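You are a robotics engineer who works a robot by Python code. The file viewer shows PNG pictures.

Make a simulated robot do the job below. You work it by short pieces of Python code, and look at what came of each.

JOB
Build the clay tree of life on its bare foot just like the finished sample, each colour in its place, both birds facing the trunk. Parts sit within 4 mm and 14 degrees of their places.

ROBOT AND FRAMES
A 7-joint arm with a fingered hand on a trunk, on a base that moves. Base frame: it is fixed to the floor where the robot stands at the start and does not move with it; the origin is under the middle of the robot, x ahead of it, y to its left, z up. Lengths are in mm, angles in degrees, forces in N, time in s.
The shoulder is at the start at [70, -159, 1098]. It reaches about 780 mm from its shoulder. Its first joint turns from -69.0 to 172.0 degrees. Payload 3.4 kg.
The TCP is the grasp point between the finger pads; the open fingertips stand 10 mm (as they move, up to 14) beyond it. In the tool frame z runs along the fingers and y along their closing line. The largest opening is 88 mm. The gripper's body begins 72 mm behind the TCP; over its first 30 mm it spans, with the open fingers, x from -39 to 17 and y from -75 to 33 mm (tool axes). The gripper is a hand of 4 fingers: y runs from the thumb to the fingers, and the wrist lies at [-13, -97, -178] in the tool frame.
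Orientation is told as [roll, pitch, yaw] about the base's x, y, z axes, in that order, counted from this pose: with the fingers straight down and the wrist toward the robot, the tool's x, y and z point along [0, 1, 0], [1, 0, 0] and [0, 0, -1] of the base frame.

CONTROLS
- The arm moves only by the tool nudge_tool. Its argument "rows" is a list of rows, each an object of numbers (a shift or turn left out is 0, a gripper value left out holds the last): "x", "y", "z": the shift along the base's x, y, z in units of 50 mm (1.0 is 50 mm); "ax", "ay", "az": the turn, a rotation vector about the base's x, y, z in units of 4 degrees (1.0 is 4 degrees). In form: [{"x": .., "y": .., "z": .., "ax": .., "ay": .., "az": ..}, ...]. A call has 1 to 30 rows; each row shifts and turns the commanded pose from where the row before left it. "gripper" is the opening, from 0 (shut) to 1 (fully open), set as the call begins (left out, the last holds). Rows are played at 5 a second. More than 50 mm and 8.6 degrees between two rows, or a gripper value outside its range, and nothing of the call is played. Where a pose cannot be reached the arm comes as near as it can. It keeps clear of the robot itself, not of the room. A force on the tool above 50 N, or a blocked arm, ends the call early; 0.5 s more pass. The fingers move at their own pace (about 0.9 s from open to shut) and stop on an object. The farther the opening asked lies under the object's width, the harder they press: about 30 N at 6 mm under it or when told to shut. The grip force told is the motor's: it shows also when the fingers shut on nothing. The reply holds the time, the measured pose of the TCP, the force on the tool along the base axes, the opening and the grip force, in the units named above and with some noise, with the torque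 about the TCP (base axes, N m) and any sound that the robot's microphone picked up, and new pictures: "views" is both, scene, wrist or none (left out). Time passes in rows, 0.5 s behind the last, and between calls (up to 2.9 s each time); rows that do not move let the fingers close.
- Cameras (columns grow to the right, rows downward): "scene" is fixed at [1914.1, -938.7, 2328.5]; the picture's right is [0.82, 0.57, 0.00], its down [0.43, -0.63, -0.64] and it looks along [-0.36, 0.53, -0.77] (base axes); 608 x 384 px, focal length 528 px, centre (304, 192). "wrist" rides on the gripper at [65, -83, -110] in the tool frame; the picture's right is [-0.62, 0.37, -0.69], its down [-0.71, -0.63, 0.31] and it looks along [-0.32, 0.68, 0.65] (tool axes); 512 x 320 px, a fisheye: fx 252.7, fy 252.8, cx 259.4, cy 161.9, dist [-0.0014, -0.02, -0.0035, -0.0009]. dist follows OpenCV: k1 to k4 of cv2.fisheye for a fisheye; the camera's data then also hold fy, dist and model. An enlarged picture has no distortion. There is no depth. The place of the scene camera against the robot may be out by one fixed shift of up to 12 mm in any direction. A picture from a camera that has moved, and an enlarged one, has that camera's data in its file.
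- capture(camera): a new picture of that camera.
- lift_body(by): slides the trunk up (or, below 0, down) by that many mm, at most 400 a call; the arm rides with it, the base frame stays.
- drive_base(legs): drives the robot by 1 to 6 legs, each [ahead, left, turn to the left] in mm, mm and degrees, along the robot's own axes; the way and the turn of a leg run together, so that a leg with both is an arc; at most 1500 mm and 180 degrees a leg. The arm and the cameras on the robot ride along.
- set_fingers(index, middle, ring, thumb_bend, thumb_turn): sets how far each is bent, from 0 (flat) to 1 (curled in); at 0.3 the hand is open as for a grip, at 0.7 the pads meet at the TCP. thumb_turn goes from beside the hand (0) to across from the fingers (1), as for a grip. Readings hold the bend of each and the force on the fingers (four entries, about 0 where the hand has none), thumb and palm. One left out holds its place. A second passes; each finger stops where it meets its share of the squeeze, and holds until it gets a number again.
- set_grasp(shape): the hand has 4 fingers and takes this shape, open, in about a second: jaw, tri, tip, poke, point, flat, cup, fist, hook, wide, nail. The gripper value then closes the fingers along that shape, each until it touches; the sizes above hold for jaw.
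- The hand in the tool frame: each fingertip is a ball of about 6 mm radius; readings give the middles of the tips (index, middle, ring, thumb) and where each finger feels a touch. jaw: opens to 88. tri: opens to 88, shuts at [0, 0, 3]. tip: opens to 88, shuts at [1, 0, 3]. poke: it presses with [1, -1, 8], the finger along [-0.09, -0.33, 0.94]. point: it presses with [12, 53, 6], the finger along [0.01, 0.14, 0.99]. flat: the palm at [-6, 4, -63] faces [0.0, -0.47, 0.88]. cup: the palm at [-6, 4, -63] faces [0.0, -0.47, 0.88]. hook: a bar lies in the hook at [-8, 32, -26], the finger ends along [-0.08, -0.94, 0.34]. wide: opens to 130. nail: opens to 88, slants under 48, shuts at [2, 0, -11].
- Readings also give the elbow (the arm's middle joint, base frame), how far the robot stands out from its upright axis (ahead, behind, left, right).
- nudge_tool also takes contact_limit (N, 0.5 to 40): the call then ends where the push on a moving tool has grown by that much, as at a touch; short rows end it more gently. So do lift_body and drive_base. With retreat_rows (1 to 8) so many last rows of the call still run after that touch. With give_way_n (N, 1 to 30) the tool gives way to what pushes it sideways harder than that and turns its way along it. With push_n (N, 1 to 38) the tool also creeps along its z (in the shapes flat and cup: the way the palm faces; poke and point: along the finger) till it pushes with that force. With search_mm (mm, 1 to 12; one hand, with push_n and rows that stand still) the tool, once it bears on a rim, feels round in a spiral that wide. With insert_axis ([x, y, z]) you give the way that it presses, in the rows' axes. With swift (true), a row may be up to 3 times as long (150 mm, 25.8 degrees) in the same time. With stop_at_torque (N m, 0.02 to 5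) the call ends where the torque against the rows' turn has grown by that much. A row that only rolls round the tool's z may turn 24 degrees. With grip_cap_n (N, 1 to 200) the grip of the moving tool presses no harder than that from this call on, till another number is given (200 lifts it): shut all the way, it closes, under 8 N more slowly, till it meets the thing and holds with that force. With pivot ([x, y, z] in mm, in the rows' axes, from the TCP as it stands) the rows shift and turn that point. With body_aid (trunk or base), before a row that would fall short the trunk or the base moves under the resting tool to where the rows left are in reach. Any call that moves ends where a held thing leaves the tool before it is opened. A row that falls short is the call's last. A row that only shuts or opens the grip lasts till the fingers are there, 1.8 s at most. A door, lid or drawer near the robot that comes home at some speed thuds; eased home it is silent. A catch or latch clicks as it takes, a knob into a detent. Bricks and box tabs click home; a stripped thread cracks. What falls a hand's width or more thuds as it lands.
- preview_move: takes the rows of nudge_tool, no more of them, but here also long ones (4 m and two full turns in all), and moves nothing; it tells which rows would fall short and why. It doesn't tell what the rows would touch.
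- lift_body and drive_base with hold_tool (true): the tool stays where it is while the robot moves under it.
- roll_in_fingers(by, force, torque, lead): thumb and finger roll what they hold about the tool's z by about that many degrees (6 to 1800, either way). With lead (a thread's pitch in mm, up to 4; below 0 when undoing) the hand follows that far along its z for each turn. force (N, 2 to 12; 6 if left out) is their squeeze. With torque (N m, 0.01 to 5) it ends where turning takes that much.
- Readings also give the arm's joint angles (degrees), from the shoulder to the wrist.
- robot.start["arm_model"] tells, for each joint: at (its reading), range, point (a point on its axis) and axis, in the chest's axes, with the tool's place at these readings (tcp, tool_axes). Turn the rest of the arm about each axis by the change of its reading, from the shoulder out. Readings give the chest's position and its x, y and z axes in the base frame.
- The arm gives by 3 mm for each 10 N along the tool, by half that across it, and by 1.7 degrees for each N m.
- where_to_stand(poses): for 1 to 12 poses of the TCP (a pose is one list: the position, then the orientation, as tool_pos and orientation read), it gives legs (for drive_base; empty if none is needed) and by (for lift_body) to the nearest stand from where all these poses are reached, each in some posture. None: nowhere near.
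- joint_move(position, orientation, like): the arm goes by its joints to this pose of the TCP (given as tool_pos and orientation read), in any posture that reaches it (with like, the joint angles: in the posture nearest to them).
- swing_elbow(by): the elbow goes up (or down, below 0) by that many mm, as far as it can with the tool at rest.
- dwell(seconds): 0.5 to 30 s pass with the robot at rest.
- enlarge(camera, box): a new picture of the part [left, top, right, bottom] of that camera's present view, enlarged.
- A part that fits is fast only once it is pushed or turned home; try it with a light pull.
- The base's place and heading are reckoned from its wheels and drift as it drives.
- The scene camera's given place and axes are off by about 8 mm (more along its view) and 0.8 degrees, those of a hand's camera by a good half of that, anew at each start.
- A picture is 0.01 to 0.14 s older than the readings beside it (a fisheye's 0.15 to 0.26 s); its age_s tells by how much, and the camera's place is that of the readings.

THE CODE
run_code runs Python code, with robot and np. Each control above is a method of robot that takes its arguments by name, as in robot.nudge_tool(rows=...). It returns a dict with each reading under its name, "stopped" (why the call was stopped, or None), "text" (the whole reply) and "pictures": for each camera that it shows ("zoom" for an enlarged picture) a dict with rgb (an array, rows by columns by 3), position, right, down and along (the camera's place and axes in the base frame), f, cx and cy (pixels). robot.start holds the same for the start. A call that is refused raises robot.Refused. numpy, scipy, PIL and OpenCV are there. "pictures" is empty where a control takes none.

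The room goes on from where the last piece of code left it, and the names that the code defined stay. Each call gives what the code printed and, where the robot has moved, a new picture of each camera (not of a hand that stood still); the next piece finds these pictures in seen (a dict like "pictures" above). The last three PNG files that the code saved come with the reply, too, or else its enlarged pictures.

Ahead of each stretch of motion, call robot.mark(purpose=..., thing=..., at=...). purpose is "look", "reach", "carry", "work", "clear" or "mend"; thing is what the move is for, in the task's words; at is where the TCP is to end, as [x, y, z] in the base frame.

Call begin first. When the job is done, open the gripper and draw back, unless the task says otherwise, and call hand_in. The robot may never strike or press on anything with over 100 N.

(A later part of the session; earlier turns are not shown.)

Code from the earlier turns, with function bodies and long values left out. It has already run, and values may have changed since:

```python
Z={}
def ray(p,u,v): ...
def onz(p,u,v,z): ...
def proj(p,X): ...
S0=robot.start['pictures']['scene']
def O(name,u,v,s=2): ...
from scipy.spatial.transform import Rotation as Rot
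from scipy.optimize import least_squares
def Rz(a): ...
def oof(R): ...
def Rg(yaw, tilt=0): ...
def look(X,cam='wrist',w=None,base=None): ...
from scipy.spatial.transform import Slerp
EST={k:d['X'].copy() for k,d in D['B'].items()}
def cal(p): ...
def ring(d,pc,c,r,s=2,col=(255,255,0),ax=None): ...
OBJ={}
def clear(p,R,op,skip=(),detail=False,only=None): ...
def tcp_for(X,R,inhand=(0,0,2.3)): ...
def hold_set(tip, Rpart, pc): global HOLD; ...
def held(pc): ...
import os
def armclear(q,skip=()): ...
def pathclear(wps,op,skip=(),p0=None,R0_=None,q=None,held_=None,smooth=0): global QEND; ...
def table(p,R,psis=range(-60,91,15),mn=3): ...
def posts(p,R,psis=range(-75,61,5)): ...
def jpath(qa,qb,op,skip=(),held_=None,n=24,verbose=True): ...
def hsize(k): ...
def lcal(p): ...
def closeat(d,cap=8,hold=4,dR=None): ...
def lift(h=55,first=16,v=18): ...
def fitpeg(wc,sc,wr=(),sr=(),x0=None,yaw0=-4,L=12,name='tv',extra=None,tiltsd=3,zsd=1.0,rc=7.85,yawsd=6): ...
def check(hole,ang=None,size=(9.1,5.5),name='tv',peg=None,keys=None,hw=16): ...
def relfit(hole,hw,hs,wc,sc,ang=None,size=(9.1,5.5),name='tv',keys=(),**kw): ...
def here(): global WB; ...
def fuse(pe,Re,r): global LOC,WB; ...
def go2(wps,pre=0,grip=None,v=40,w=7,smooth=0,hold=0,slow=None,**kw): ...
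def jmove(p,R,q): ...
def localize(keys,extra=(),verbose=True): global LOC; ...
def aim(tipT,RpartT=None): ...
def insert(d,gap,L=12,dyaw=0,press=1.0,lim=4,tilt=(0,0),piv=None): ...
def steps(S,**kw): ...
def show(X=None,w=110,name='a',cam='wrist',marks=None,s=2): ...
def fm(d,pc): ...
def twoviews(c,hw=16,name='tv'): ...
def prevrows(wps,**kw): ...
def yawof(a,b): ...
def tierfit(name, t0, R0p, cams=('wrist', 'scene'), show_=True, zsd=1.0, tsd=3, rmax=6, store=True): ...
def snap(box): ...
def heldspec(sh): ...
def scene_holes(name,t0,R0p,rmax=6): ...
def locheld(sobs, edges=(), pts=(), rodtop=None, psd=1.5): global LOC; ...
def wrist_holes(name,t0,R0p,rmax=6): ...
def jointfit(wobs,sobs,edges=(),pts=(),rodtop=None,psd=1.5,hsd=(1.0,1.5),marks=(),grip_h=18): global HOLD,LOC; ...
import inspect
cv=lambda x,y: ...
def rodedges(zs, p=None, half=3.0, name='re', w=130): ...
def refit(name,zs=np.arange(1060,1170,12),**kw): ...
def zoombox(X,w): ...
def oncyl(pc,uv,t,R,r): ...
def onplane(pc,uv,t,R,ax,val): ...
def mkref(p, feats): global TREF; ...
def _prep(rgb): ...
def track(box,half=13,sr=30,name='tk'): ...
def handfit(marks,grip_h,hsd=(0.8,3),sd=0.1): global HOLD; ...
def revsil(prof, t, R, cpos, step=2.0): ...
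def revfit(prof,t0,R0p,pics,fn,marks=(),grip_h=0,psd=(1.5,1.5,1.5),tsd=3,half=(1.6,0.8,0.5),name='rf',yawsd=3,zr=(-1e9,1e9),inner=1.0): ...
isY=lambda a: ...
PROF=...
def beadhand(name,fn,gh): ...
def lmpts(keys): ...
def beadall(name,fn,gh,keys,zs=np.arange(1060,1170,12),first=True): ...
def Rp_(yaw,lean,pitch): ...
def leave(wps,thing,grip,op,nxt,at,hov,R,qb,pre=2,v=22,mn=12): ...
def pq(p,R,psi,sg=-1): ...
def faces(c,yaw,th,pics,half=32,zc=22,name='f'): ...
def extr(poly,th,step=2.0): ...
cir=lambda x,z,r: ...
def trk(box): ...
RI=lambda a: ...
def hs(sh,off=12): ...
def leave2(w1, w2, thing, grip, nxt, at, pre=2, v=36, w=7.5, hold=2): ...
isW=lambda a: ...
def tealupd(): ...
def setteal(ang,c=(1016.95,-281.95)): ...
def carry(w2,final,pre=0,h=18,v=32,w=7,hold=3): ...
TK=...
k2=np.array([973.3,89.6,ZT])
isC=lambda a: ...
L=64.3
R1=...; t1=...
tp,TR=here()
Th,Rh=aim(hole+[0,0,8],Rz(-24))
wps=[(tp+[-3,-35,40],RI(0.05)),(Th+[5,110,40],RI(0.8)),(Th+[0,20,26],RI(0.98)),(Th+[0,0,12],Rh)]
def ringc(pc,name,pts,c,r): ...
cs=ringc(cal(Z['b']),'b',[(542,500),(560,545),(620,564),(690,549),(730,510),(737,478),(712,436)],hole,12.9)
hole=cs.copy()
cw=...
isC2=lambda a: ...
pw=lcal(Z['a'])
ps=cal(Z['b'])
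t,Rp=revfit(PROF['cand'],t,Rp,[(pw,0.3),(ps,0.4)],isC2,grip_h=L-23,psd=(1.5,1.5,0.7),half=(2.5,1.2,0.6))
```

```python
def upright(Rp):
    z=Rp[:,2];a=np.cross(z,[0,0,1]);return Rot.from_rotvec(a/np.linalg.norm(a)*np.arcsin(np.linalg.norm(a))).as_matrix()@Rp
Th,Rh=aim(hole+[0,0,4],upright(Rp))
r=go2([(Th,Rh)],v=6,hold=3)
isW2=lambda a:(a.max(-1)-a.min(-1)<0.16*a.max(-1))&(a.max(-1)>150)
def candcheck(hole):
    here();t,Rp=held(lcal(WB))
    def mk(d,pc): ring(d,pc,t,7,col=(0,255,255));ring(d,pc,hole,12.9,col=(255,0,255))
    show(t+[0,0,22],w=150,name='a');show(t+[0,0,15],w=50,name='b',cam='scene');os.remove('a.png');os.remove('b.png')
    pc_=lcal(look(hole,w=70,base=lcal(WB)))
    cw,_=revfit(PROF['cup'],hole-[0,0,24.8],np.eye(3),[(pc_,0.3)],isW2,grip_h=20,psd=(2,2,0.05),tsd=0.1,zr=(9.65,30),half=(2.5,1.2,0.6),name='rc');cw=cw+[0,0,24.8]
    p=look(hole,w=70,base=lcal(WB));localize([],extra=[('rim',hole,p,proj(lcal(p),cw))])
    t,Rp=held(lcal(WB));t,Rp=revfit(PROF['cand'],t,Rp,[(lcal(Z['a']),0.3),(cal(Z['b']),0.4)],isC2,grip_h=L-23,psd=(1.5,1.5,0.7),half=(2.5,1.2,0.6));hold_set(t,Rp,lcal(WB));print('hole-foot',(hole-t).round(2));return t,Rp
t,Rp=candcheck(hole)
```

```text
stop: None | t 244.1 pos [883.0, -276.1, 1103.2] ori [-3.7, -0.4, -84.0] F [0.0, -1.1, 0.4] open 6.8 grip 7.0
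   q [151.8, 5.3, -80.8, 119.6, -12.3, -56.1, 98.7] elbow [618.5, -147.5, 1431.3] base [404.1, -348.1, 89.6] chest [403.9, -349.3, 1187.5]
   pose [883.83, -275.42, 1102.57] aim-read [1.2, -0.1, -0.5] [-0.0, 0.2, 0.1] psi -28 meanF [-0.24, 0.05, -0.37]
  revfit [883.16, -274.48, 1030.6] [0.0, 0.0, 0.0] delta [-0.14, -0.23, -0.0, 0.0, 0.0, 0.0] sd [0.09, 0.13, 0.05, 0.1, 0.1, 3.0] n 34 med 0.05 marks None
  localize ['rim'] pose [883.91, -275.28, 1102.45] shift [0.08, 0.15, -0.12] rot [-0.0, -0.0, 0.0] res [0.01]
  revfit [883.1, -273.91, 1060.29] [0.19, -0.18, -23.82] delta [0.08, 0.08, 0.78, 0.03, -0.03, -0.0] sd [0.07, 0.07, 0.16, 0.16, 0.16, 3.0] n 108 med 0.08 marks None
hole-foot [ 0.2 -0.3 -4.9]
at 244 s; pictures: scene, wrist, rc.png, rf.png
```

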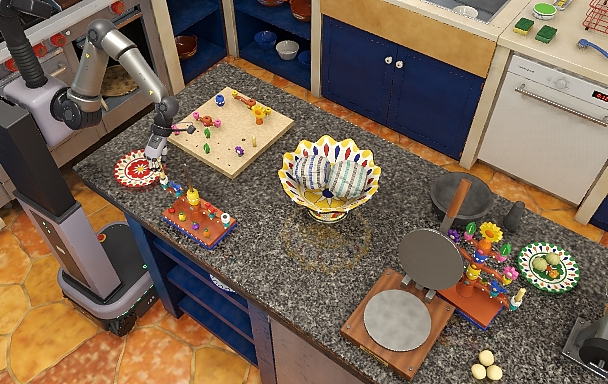

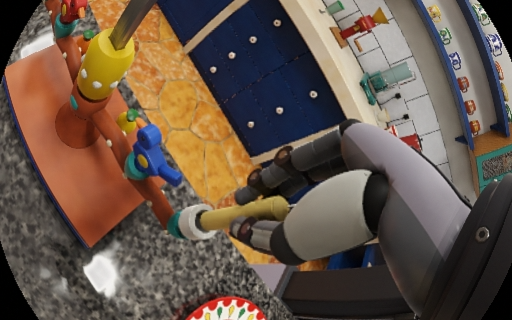

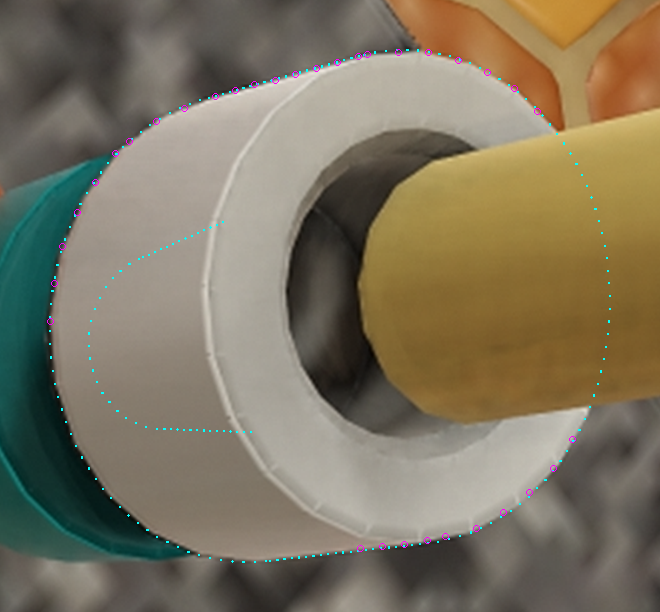

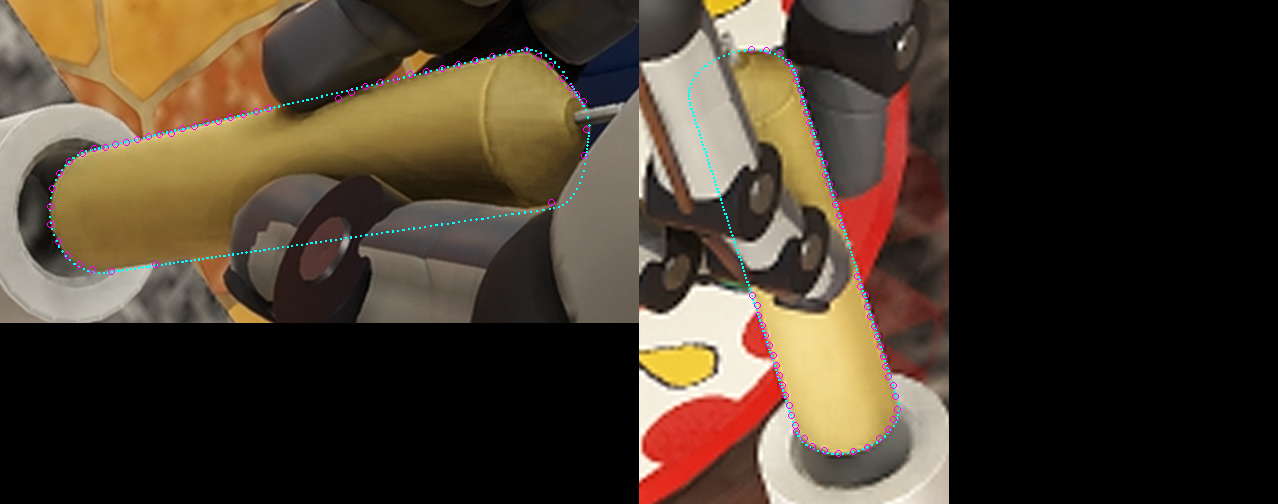

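```python
d=hole-t
r=insert(d[:2],-d[2],L=14.2,press=0.8,lim=3)
t,Rp=held(lcal(WB));print(t-hole)
show(hole+[0,0,15],w=50,name='b',cam='scene');show(hole+[0,0,15],w=130,name='a')
```

```text
stop: None | t 247.6 pos [882.6, -276.8, 1082.1] ori [-3.7, -0.4, -84.0] F [0.9, -0.1, 0.8] open 6.8 grip 6.8
   q [150.1, 7.5, -79.4, 120.9, -11.4, -52.5, 100.1] elbow [629.3, -137.8, 1422.6] base [404.1, -348.1, 89.5] chest [403.9, -349.4, 1187.5]
   pose [883.41, -275.52, 1082.42] aim-read [1.6, -0.2, 0.3] [0.0, -0.0, -0.0] psi -29 meanF [0.02, -0.15, 0.25]
   moved [-0.5, -0.2, -20.0] of [0.2, -0.3, -19.9]
[ -0.7   0.1 -15.1]
at 248 s; pictures: scene, wrist, b.png, a.png
```

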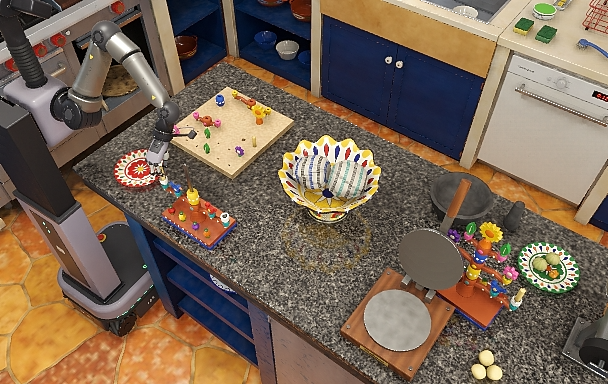

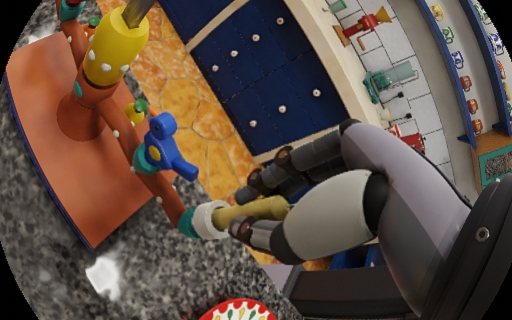

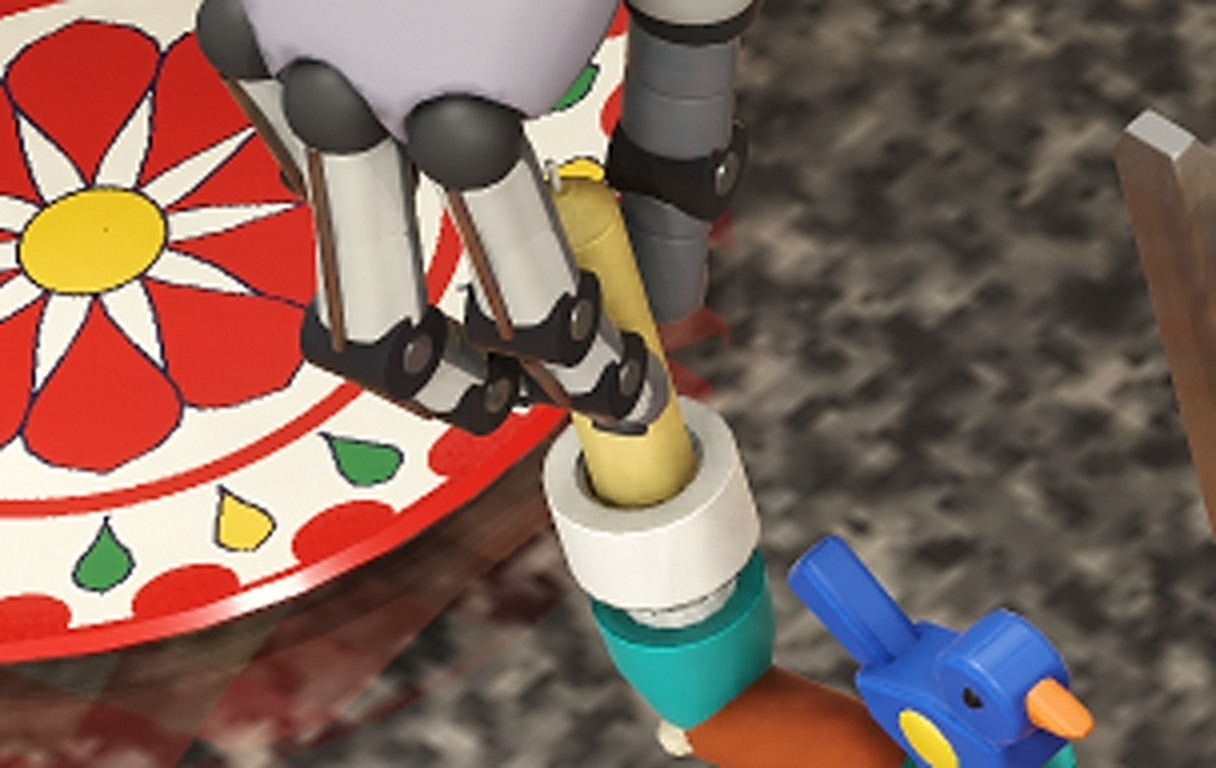

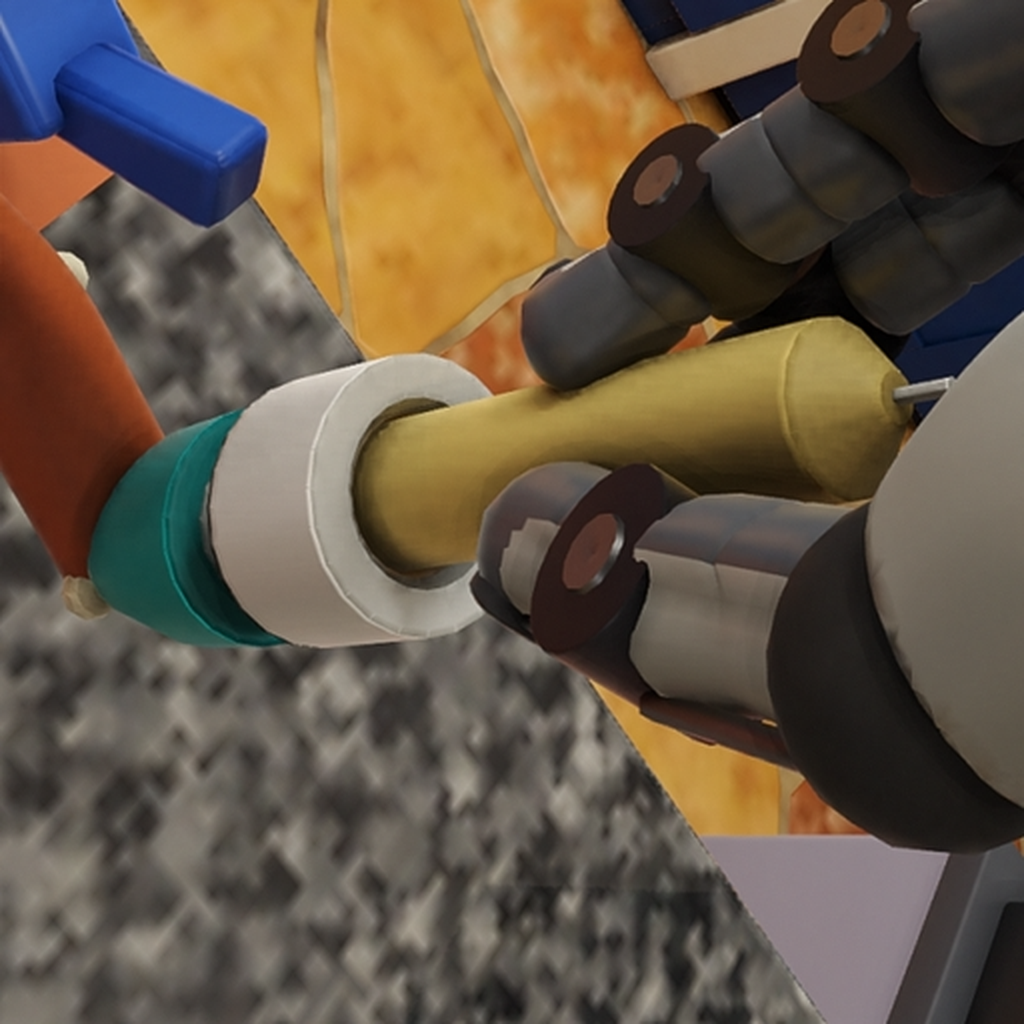

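```python
OBJ['cand1']=('cand',hole+[0,0,3.5],0);HW=hole.copy()
tp,TR=here();pk=k2+[0,0,23]
for y in(-55,-45,-30):
    R=Rg(y,-1);T=tcp_for(pk,R);print(y,clear(T,R,28,['tray'],detail=True));table(T,R,range(-45,-14,15),mn=6)
Rk=Rg(-35,-1);Tk=tcp_for(pk,Rk,(0,-0.6,2.8));hov=Tk+[0,0,58]
sl=Slerp([0,1],Rot.from_matrix([TR,Rk]))
w1=[(tp+[0,0,48],TR)];w2=[(tp+[5,50,62],RI(0.06)),(hov+[-15,-70,40],RI(0.85)),(hov,Rk)]
pathclear(w1+w2,29,[]);prevrows(w1+w2+[(Tk,Rk)],v=36,w=7.5,smooth=1)
```

```text
-55 {'cand2': np.float64(6.7), 'flV': np.float64(26.8), 'sun': np.float64(50.9), 'yel': np.float64(99.6)}
-45 [([99, 26, -49, 32, 10, -82, 103], 17)]
-30 [([102, 29, -36, 32, -5, -82, 107], 17)]
-15 [([104, 32, -23, 32, -20, -83, 111], 17)]
-45 {'cand2': np.float64(6.5), 'flV': np.float64(26.6), 'sun': np.float64(41.9), 'yel': np.float64(93.1)}
-45 [([103, 20, -51, 46, 9, -70, 94], 31)]
-30 [([108, 24, -39, 46, -7, -69, 100], 31)]
-15 [([112, 29, -27, 46, 157, 71, -74], 6), ([112, 29, -27, 46, -23, -71, 106], 31)]
-30 {'cand2': np.float64(6.6), 'flV': np.float64(27.8), 'sun': np.float64(29.7), 'yel': np.float64(90.6)}
-45 [([108, 15, -52, 60, 10, -53, 81], 37)]
-30 [([114, 20, -41, 60, -9, -53, 90], 42)]
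-15 [([119, 26, -30, 60, 153, 56, -82], 10), ([119, 26, -30, 60, -27, -56, 98], 45)]
hand [(5.8, 'cand1', [883.0, -276.0, 1096.0]), (6.2, 'cand1', [883.0, -276.0, 1110.0])] 
arm (137, 'foot', [883.0, -276.0, 1096.0]) margin (18, np.float64(0.0)) maxerr 0.0 end q [116.  17. -49.  57.  -1. -63.  86.] psi -36
16 rows: every row is in reach
at 248 s; pictures: scene, wrist
```

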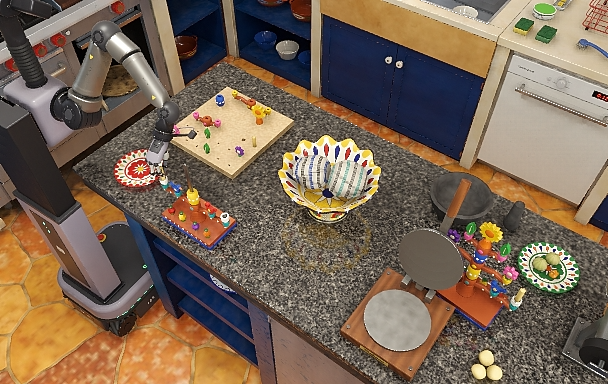

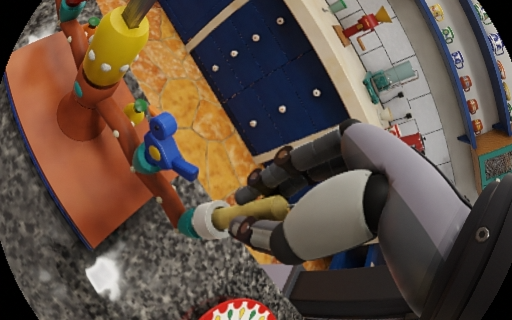

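```python
w1=[(tp+[0,0,55],TR)];w2=[(tp+[5,50,66],RI(0.06)),(hov+[-15,-70,40],RI(0.85)),(hov,Rk)]
r=leave2(w1,w2,'candle',30/88,'candle',Tk)
localize(TK)
def mk(d,pc): ring(d,pc,k2+[0,0,45.7],7);ring(d,pc,k2,7.8,col=(0,255,255))
show(pk,w=90,name='a',marks=mk)
def mk(d,pc): ring(d,pc,HW,12.9);ring(d,pc,HW+[0,0,L-15],7,col=(0,255,255))
show(HW+[15,0,15],w=55,name='b',cam='scene',marks=mk)
```

```text
stop: None | t 250.2 pos [882.8, -276.4, 1137.0] ori [-4.0, -0.5, -83.9] F [-0.3, -0.5, -0.6] open 30.3 grip 0.1
   q [153.7, 2.5, -82.7, 116.7, -13.4, -62.0, 96.0] elbow [604.4, -154.2, 1435.5] base [404.1, -348.1, 89.6] chest [403.7, -349.4, 1187.6]
stop: None | t 254.0 pos [972.4, 90.1, 1031.6] ori [-1.2, -0.1, -35.0] F [0.3, -0.1, 0.1] open 30.3 grip 0.1
   q [119.3, 18.6, -44.7, 57.5, -7.6, -63.4, 89.2] elbow [671.3, -48.2, 1297.1] base [404.1, -348.1, 89.6] chest [403.6, -346.7, 1186.7]
   pose [973.1, 90.06, 1031.26] aim-read [1.6, -1.7, -1.5] [0.2, -0.1, -0.0] psi -30 meanF [-0.09, 0.22, 0.08]
  localize ['t_frR', 't_cup2'] pose [971.06, 90.64, 1031.31] shift [-2.04, 0.58, 0.05] rot [-0.17, 0.03, 0.04] res [0.06, 0.12]
at 254 s; pictures: scene, wrist, a.png, b.png
```

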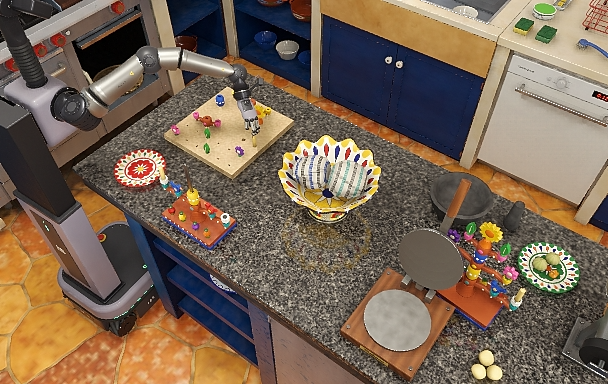

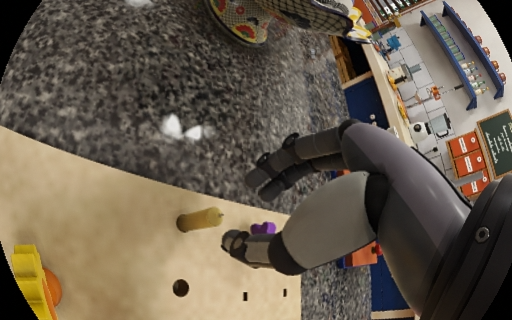

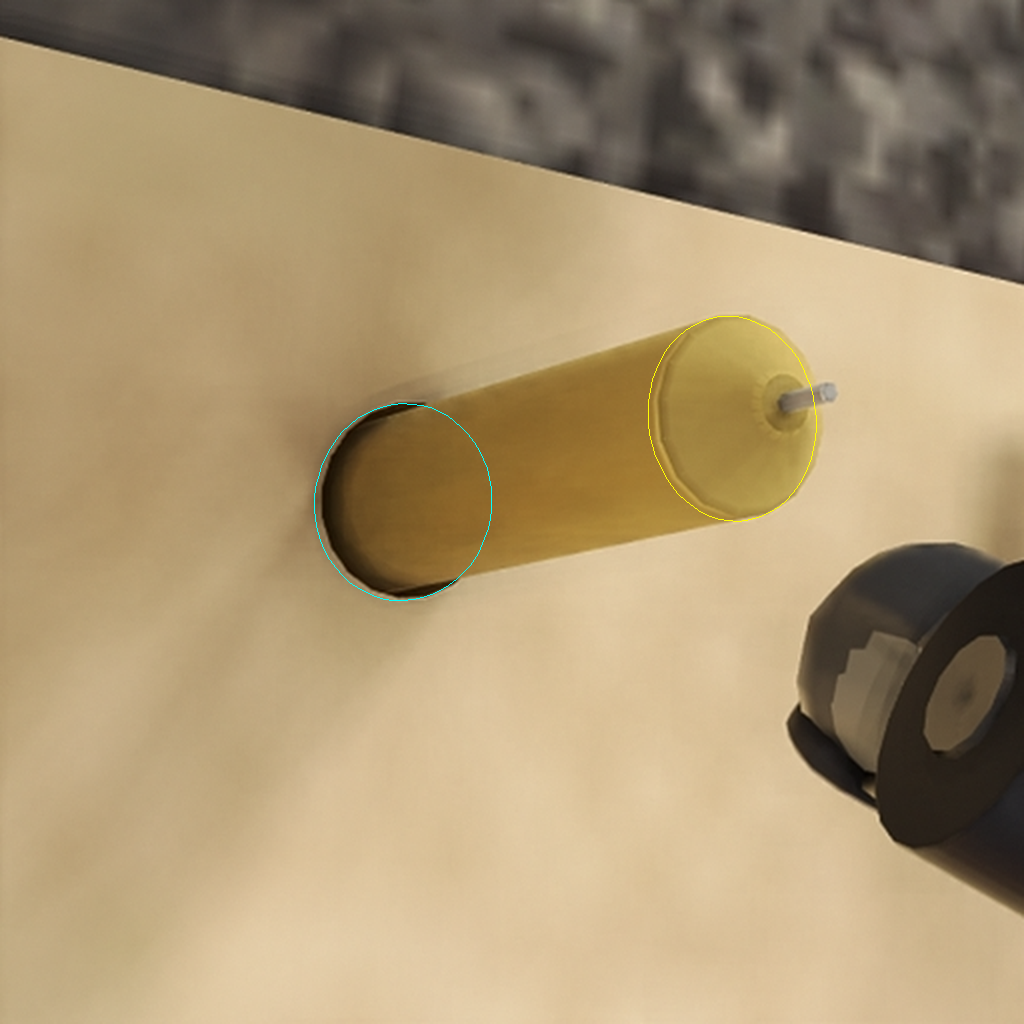

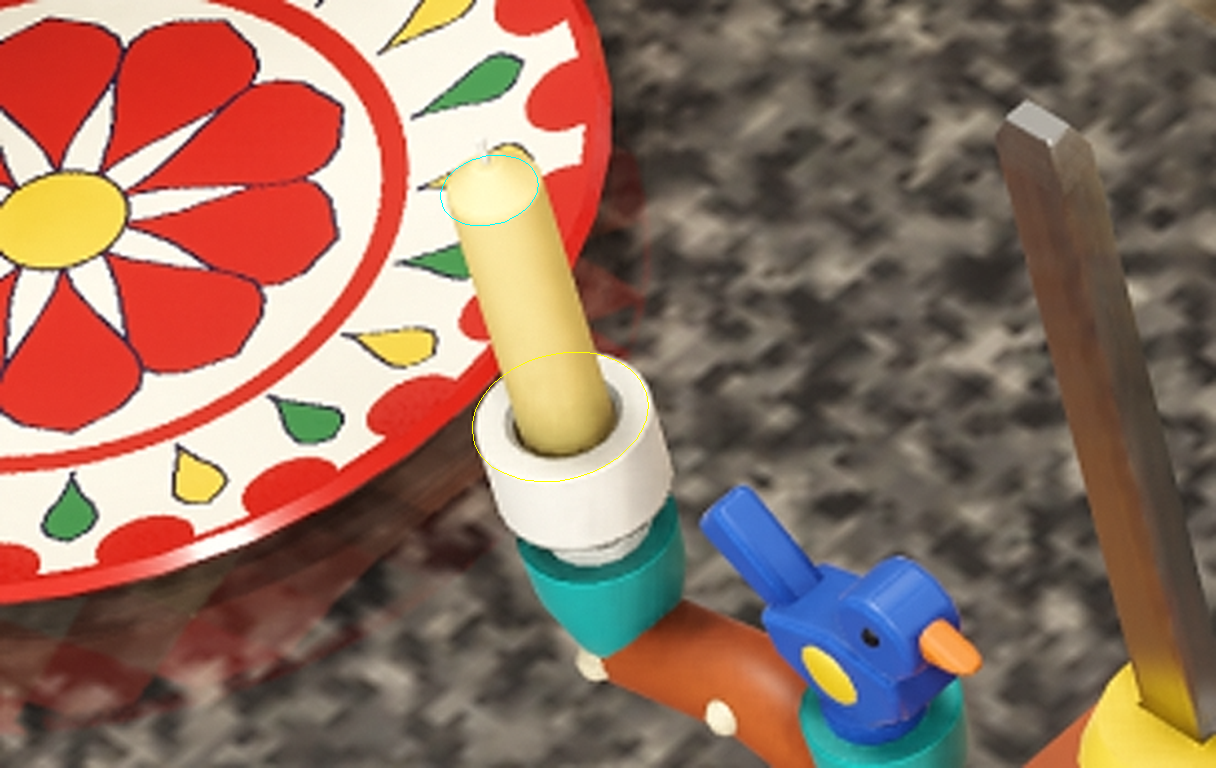

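```python
localize(TK,extra=[('wick',k2+[0,0,55.8],Z['a'],O('a',828,392)[1:])])
wps=[(Tk+[0,0,35],Rk),(Tk,Rk)]
r=go2(wps,v=15,hold=2)
localize(TK);tp,TR=here()
t,Rp=revfit([(0,0),(0,7),(45.7,7),(49.7,2),(49.7,0)],k2,np.eye(3),[(lcal(look(pk+[0,0,5],w=130,base=lcal(WB))),0.3)],isC,grip_h=23,psd=(1.5,1.5,0.3),tsd=0.3,zr=(4,60),half=(2.5,1.2,0.6))
print('in hand',TR.T@(t+[0,0,23]-tp))
```

```text
localize ['t_frR', 't_cup2', 'wick'] pose [970.81, 91.0, 1031.34] shift [-0.25, 0.36, 0.02] rot [-0.06, 0.07, -0.02] res [0.11, 0.13, 0.07]
stop: None | t 255.5 pos [975.1, 86.2, 971.8] ori [-1.2, -0.1, -35.0] F [-0.6, 0.0, 0.5] open 30.3 grip 0.2
   q [112.3, 20.1, -42.4, 57.5, -6.2, -57.9, 92.1] elbow [677.0, -37.1, 1263.7] base [404.1, -348.1, 89.5] chest [403.7, -346.6, 1186.7]
   pose [974.41, 88.22, 972.25] aim-read [-1.3, 2.4, 0.8] [0.2, -0.1, 0.1] psi -32 meanF [-0.05, -0.19, -0.23]
  localize ['t_frR', 't_cup2'] pose [974.71, 87.78, 972.85] shift [0.31, -0.44, 0.6] rot [-0.01, 0.04, -0.03] res [0.05, 0.06]
  revfit [973.44, 88.88, 946.71] [-0.02, -0.01, -0.0] delta [0.13, -0.72, -0.09, -0.02, -0.01, -0.0] sd [0.12, 0.39, 0.27, 0.29, 0.21, 3.0] n 55 med 0.08 marks None
in hand [ 0.2 -1.7  3.1]
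at 256 s; pictures: scene, wrist, rf.png
```

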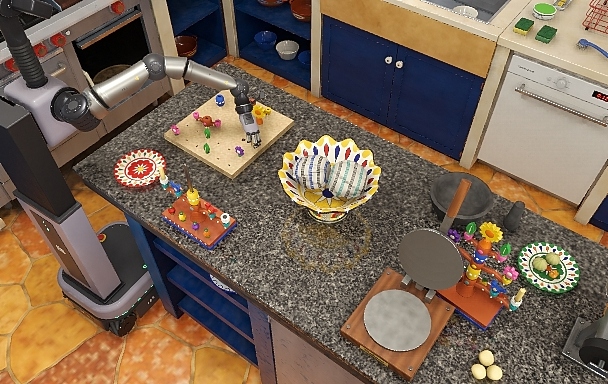

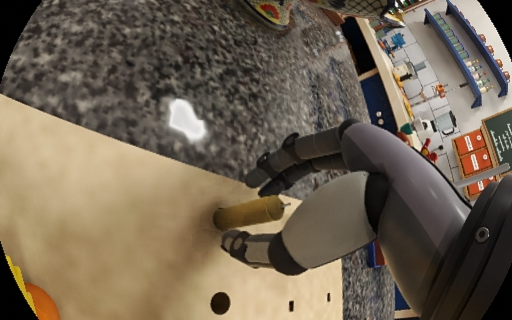

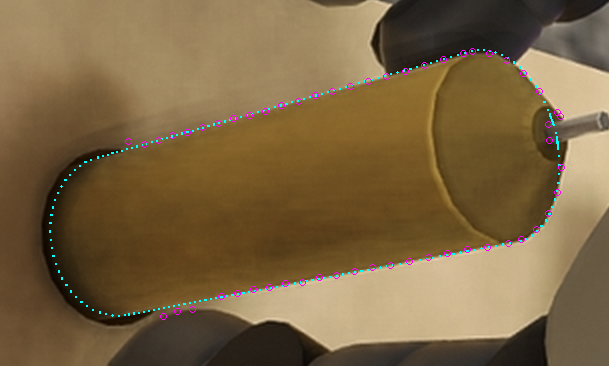

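```python
r=closeat(TR@[0.3,-0.5,0.0],cap=7,hold=5)
localize(TK);hold_set(k2+[0,0,45.7-L],np.eye(3),lcal(WB))
hole=EST['tealEE']+[0,0,24.8]
ps=cal(look(hole,cam='scene',base=cal(S0),w=50));ce,_=revfit(PROF['cup'],hole-[0,0,24.8],np.eye(3),[(ps,0.3)],isW2,grip_h=20,psd=(2,2,0.05),tsd=0.1,zr=(9.65,30),half=(2.5,1.2,0.6),name='rc');hole=ce+[0,0,24.8];print(hole)
tp,TR=here();Th,Rh=aim(hole+[0,0,9],Rz(-30));print(Th,oof(Rh))
sl=Slerp([0,1],Rot.from_matrix([TR,Rh]))
wps=[(tp+[0,0,62],TR),(tp+[25,-40,110],RI(0.1)),(Th+[-15,120,50],RI(0.85)),(Th+[0,20,28],RI(0.98)),(Th+[0,0,12],Rh)]
pathclear(wps,8,['cand2'],held_=hs('cand',18));prevrows(wps+[(Th+[0,0,-25],Rh)],v=32,w=7.5,smooth=1)
```

```text
stop: None | t 257.8 pos [975.1, 87.8, 971.5] ori [-1.2, -0.1, -35.0] F [-0.9, 1.0, 0.1] open 5.3 grip 6.6
   q [112.2, 20.2, -42.3, 57.3, -6.2, -58.0, 92.1] elbow [678.1, -36.5, 1263.8] base [404.1, -348.1, 89.6] chest [403.7, -346.6, 1186.7]
   pose [974.84, 88.16, 972.33] aim-read [-0.8, 0.3, 1.1] [-0.0, 0.1, -0.1] psi -32 meanF [0.06, 0.22, 0.07]
[4.2, 2.8, 0.0, 0.0, 6.3, 0.1] [[8.3, 6.8, 3.7], [-8.3, 8.1, 3.1], [-20.1, -6.0, -53.4], [-1.7, -12.5, 2.2]]
  localize ['t_frR', 't_cup2'] pose [974.65, 88.2, 972.27] shift [-0.19, 0.04, -0.07] rot [-0.02, 0.0, 0.02] res [0.03, 0.04]
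  revfit [1152.16, -290.17, 1030.6] [-0.0, 0.0, 0.0] delta [0.49, -0.35, 0.0, -0.0, 0.0, 0.0] sd [0.09, 0.09, 0.05, 0.1, 0.1, 3.0] n 56 med 0.08 marks None
[1152.2 -290.2 1055.4]
[1152.6 -292.1 1108.5] [ -1.1   0.  -65.1]
hand [(32.2, 'tray', [975.0, 88.0, 986.0]), (42.8, 'flV', [975.0, 88.0, 1000.0])] 
arm (69, 'foot', [1153.0, -292.0, 1120.0]) margin (7, np.float64(0.0)) maxerr 0.0 end q [150.  56. -86.  39.  -9. -71.  72.] psi -27
held [(15.3, 'tray', [975.0, 88.0, 986.0]), (29.1, 'tray', [975.0, 88.0, 1000.0])]
19 rows: every row is in reach
at 258 s; pictures: scene, wrist, rc.png
```

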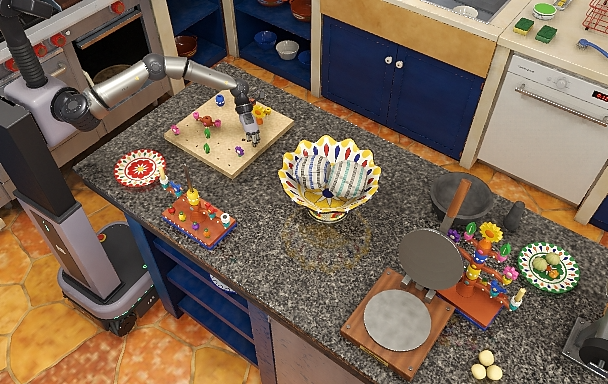

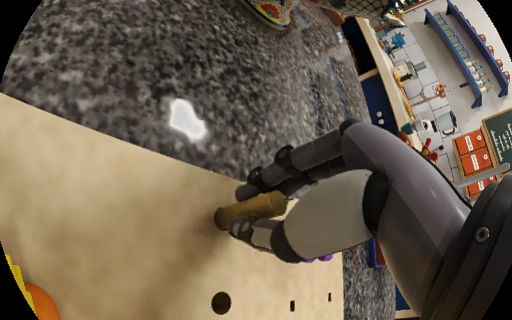

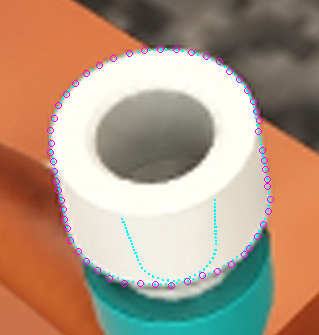

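```python
Th,Rh=aim(hole+[0,0,9],Rz(-15));sl=Slerp([0,1],Rot.from_matrix([TR,Rh]))
wps=[(tp+[0,0,62],TR),(tp+[25,-40,105],RI(0.1)),(Th+[-20,120,35],RI(0.85)),(Th+[0,20,24],RI(0.98)),(Th+[0,0,12],Rh)]
pathclear(wps+[(Th+[0,0,-25],Rh)],8,['cand2'],held_=None)
if prevrows(wps+[(Th+[0,0,-25],Rh)],v=32,w=7.5,smooth=1):
    robot.mark(purpose='carry',thing='candle',at=(hole+[0,0,27]).round(1).tolist())
    r=carry(wps,(Th,Rh),pre=0,h=27,v=33)
    t,Rp=candcheck(hole)
```

```text
hand [(17.8, 'cup1', [1153.0, -292.0, 1083.0]), (31.6, 'cup1', [1153.0, -292.0, 1097.0])] 
arm (42, 'foot', [1153.0, -292.0, 1083.0]) margin (15, np.float64(0.0)) maxerr 0.0 end q [151.  51. -86.  57.  -7. -50.  60.] psi -26
19 rows: every row is in reach
stop: None | t 263.5 pos [1155.4, -292.4, 1107.2] ori [-1.2, -0.4, -49.8] F [0.2, -0.3, -0.2] open 4.3 grip 7.2
   q [154.3, 48.8, -86.9, 55.8, -9.4, -53.0, 60.0] elbow [792.0, -211.0, 1335.1] base [404.1, -348.1, 89.6] chest [404.6, -349.3, 1187.2]
   pose [1153.95, -291.48, 1107.97] aim-read [-1.9, -0.9, 1.1] [0.3, 0.2, -0.3] psi -24 meanF [-0.01, -0.22, -0.25]
[[7.2, 6.9, 4.5], [-6.7, 6.8, 2.8], [-22.0, -3.9, -55.1], [-0.3, -12.8, 2.4]] [6.6, 4.4, 0.1, 0.0, 7.4, 0.0]
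  revfit [1150.82, -291.13, 1030.6] [-0.0, 0.0, 0.0] delta [-1.34, -0.96, 0.0, -0.0, 0.0, 0.0] sd [0.07, 0.17, 0.05, 0.1, 0.1, 3.0] n 31 med 0.04 marks None
  localize ['rim'] pose [1155.19, -290.85, 1107.55] shift [1.24, 0.62, -0.43] rot [0.02, -0.02, 0.03] res [0.07]
  revfit [1153.33, -287.47, 1063.95] [2.81, 3.83, -14.57] delta [1.25, -0.95, 0.34, 3.9, 3.15, -0.0] sd [0.07, 0.3, 0.29, 0.61, 0.21, 3.0] n 73 med 0.13 marks None
hole-foot [-1.2 -2.7 -8.6]
at 264 s; pictures: scene, wrist, rc.png, rf.png
```

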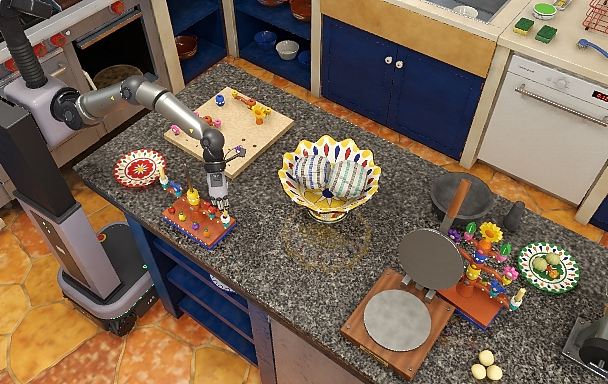

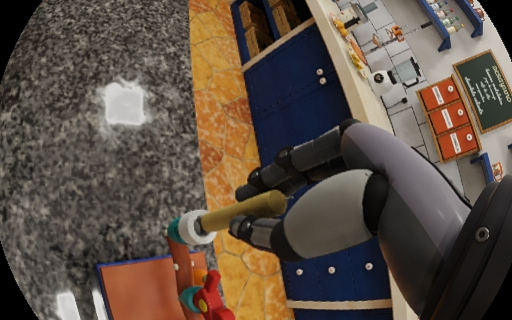

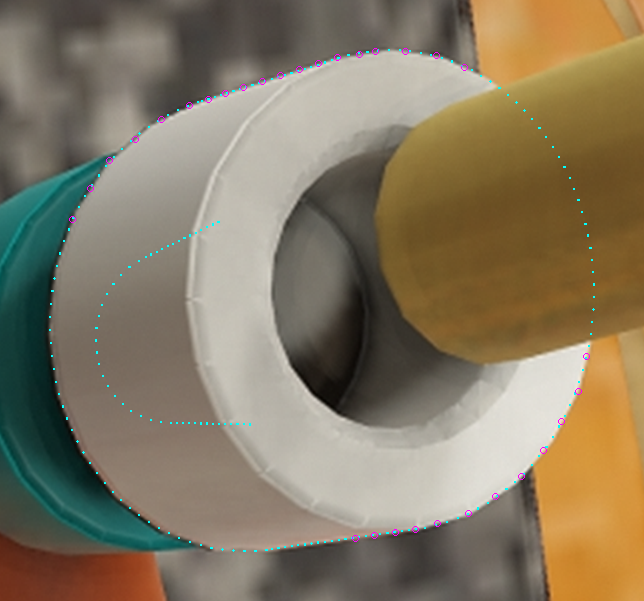

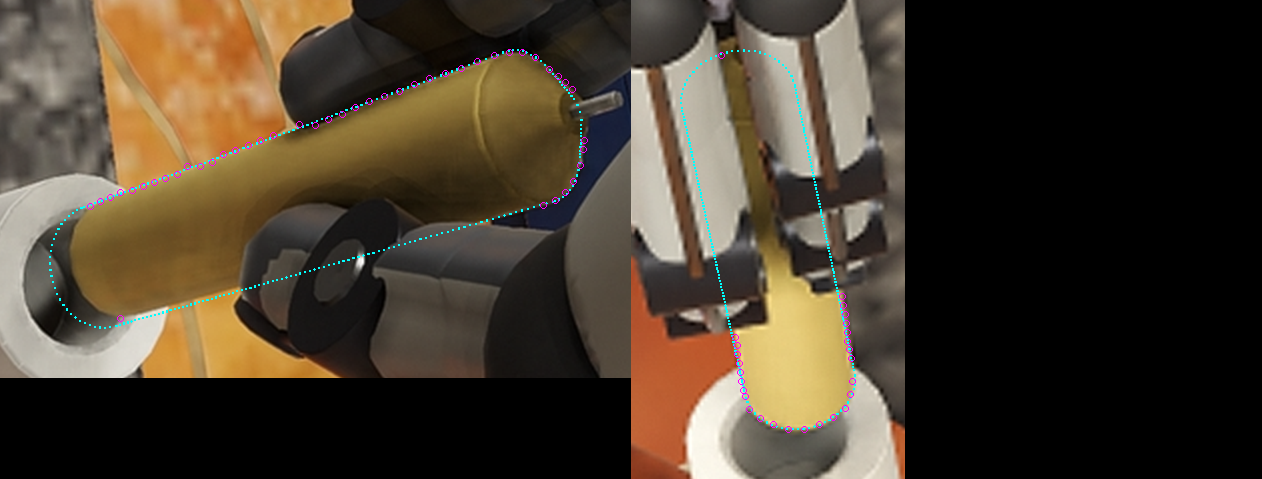

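```python
isC2=lambda a:(a[...,2]<0.62*a[...,1])&(a[...,1]>0.68*a[...,0])&(a[...,0]>50)
t,Rp=revfit(PROF['cand'],t+[0,0,1.5],Rp,[(lcal(Z['a']),0.3),(cal(Z['b']),0.4)],isC2,grip_h=L-23,psd=(1.5,1.5,1.5),tsd=4,half=(3.5,2.5,1.2,0.6));hold_set(t,Rp,lcal(WB));print('hole-foot',(hole-t).round(2))
tp,TR=here();print(TR.T@Rp[:,2])
```

```text
revfit [1153.9, -288.0, 1064.79] [1.79, 2.94, -14.57] delta [0.13, 0.34, -0.6, -1.21, -0.61, 0.06] sd [0.06, 0.34, 0.37, 0.75, 0.25, 3.0] n 83 med 0.14 marks None
hole-foot [-1.7 -2.2 -9.4]
[-0.   0.1 -1. ]
at 264 s; pictures: rf.png
```

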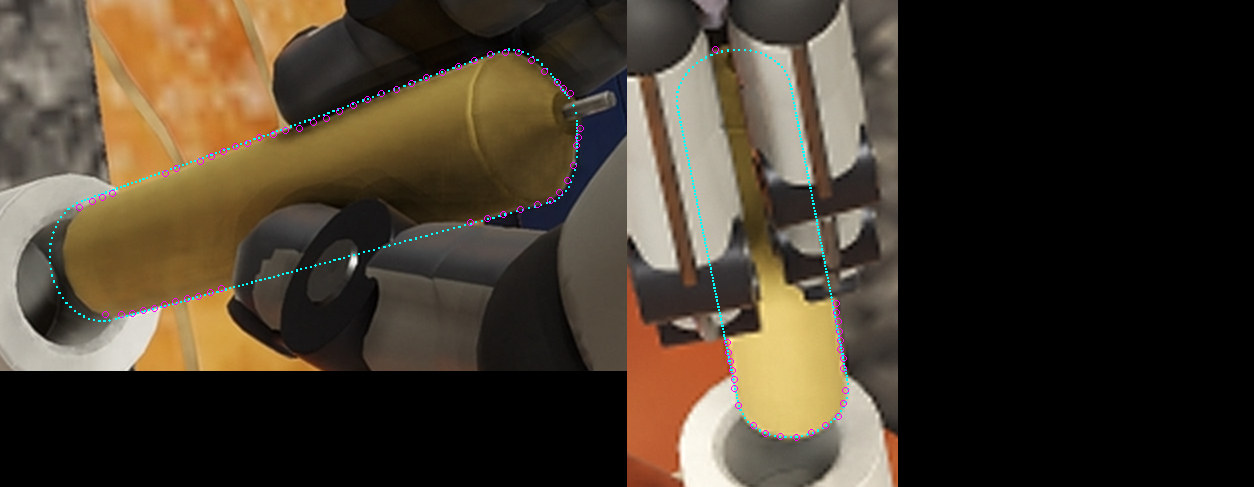

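```python
src=inspect.getsource(revfit).replace('w[j]>1.0','w[j]>GTH');GTH=0.5
exec(src)
t,Rp=revfit(PROF['cand'],t+[0,-1,1.0],Rp,[(lcal(Z['a']),0.3),(cal(Z['b']),0.4)],isC2,grip_h=L-23,psd=(1.5,1.5,1.5),tsd=4,half=(3.5,2.5,1.2,0.6));hold_set(t,Rp,lcal(WB));print('hole-foot',(hole-t).round(2))
a=Z['a']['rgb'];uv=proj(lcal(Z['a']),t+Rp[:,2]*np.arange(-3,4)[:,None]);print(uv.round(),[a[int(v),int(u)-24].tolist() for u,v in uv])
```

```text
revfit [1153.93, -288.04, 1064.88] [1.72, 2.89, -14.59] delta [0.01, 1.01, -0.9, -0.08, -0.03, -0.02] sd [0.06, 0.33, 0.36, 0.71, 0.23, 3.0] n 84 med 0.13 marks None
hole-foot [-1.8 -2.1 -9.5]
[[209. 242.]
 [211. 241.]
 [214. 240.]
 [216. 239.]
 [219. 239.]
 [221. 238.]
 [224. 237.]] [[99, 98, 90], [100, 99, 91], [67, 65, 60], [46, 45, 40], [59, 57, 50], [97, 82, 51], [114, 90, 42]]
at 264 s; pictures: rf.png
```

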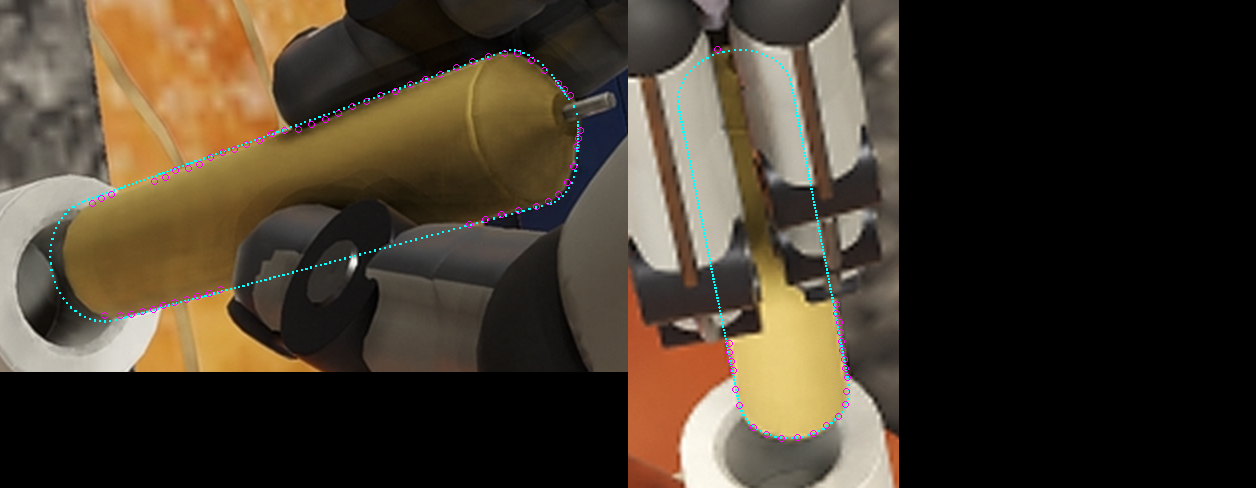

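```python
src=src.replace("e=np.sign(e)*np.sqrt(np.log1p((e/0.5)**2))*0.5","c_=max(0.5,1.2*h-0.2);e=np.sign(e)*np.sqrt(np.log1p((e/c_)**2))*c_");exec(src);REVSRC=src
t,Rp=revfit(PROF['cand'],t,Rp,[(lcal(Z['a']),0.3),(cal(Z['b']),0.4)],isC2,grip_h=L-23,psd=(1.5,1.5,1.5),tsd=4,half=(3,2,1.2,0.6));hold_set(t,Rp,lcal(WB));print('hole-foot',(hole-t).round(2))
```

```text
revfit [1153.93, -288.31, 1065.14] [0.87, 2.62, -12.89] delta [-0.0, 0.42, 0.29, -0.89, -0.06, 1.75] sd [0.06, 0.3, 0.3, 0.58, 0.15, 1.84] n 98 med 0.14 marks None
hole-foot [-1.8 -1.9 -9.7]
at 264 s; pictures: rf.png
```

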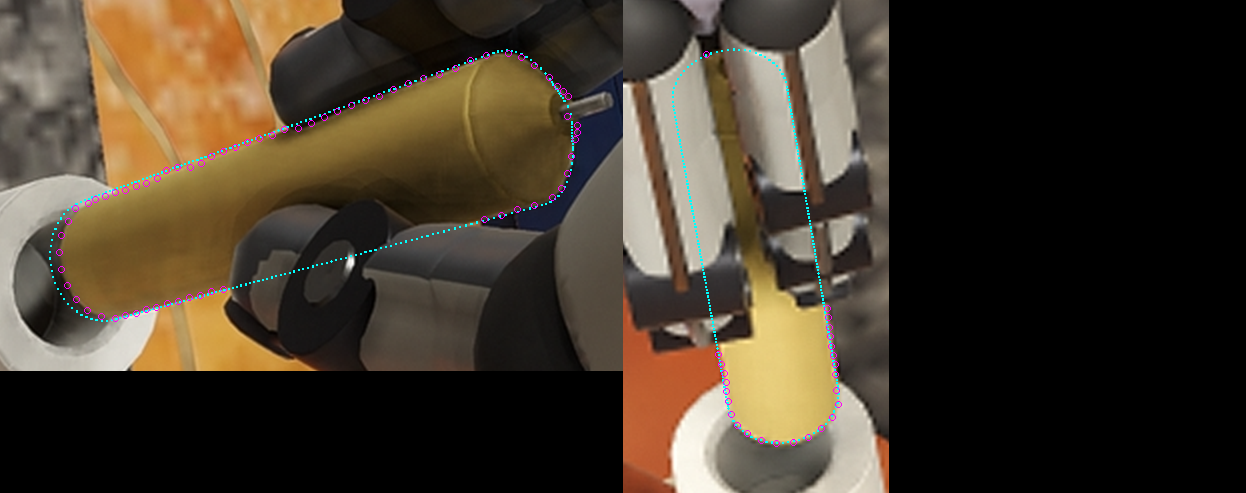

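```python
hold_set(t+[0,-0.3,0.5],Rp,lcal(WB))
Th,Rh=aim(hole+[0,0,4.5],upright(Rp))
r=go2([(Th,Rh)],v=6,hold=3)
t,Rp=candcheck(hole)
```

```text
stop: None | t 264.8 pos [1149.4, -293.0, 1102.4] ori [-0.3, -2.4, -49.8] F [-0.4, 0.6, 0.1] open 3.9 grip 6.4
   q [152.3, 46.5, -86.6, 61.5, -9.8, -48.2, 62.1] elbow [786.4, -201.7, 1340.4] base [404.1, -348.1, 89.5] chest [404.6, -349.3, 1187.2]
   pose [1150.53, -291.81, 1102.19] aim-read [2.6, 1.0, -0.7] [-0.3, -0.4, -0.0] psi -26 meanF [-0.4, 0.29, -0.12]
  revfit [1151.06, -291.8, 1030.6] [-0.0, 0.0, 0.0] delta [-1.1, -1.63, 0.0, -0.0, 0.0, 0.0] sd [0.07, 0.17, 0.05, 0.1, 0.1, 3.0] n 31 med 0.03 marks None
  localize ['rim'] pose [1151.58, -290.77, 1101.49] shift [1.05, 1.04, -0.7] rot [0.01, -0.02, 0.02] res [0.08]
  revfit [1151.72, -290.18, 1059.45] [-0.87, 0.16, -14.61] delta [-0.06, -0.03, -0.09, -1.06, -0.03, -1.75] sd [0.06, 0.21, 0.16, 0.33, 0.13, 2.63] n 101 med 0.09 marks None
hole-foot [ 0.5  0.  -4. ]
at 265 s; pictures: scene, wrist, rc.png, rf.png
```

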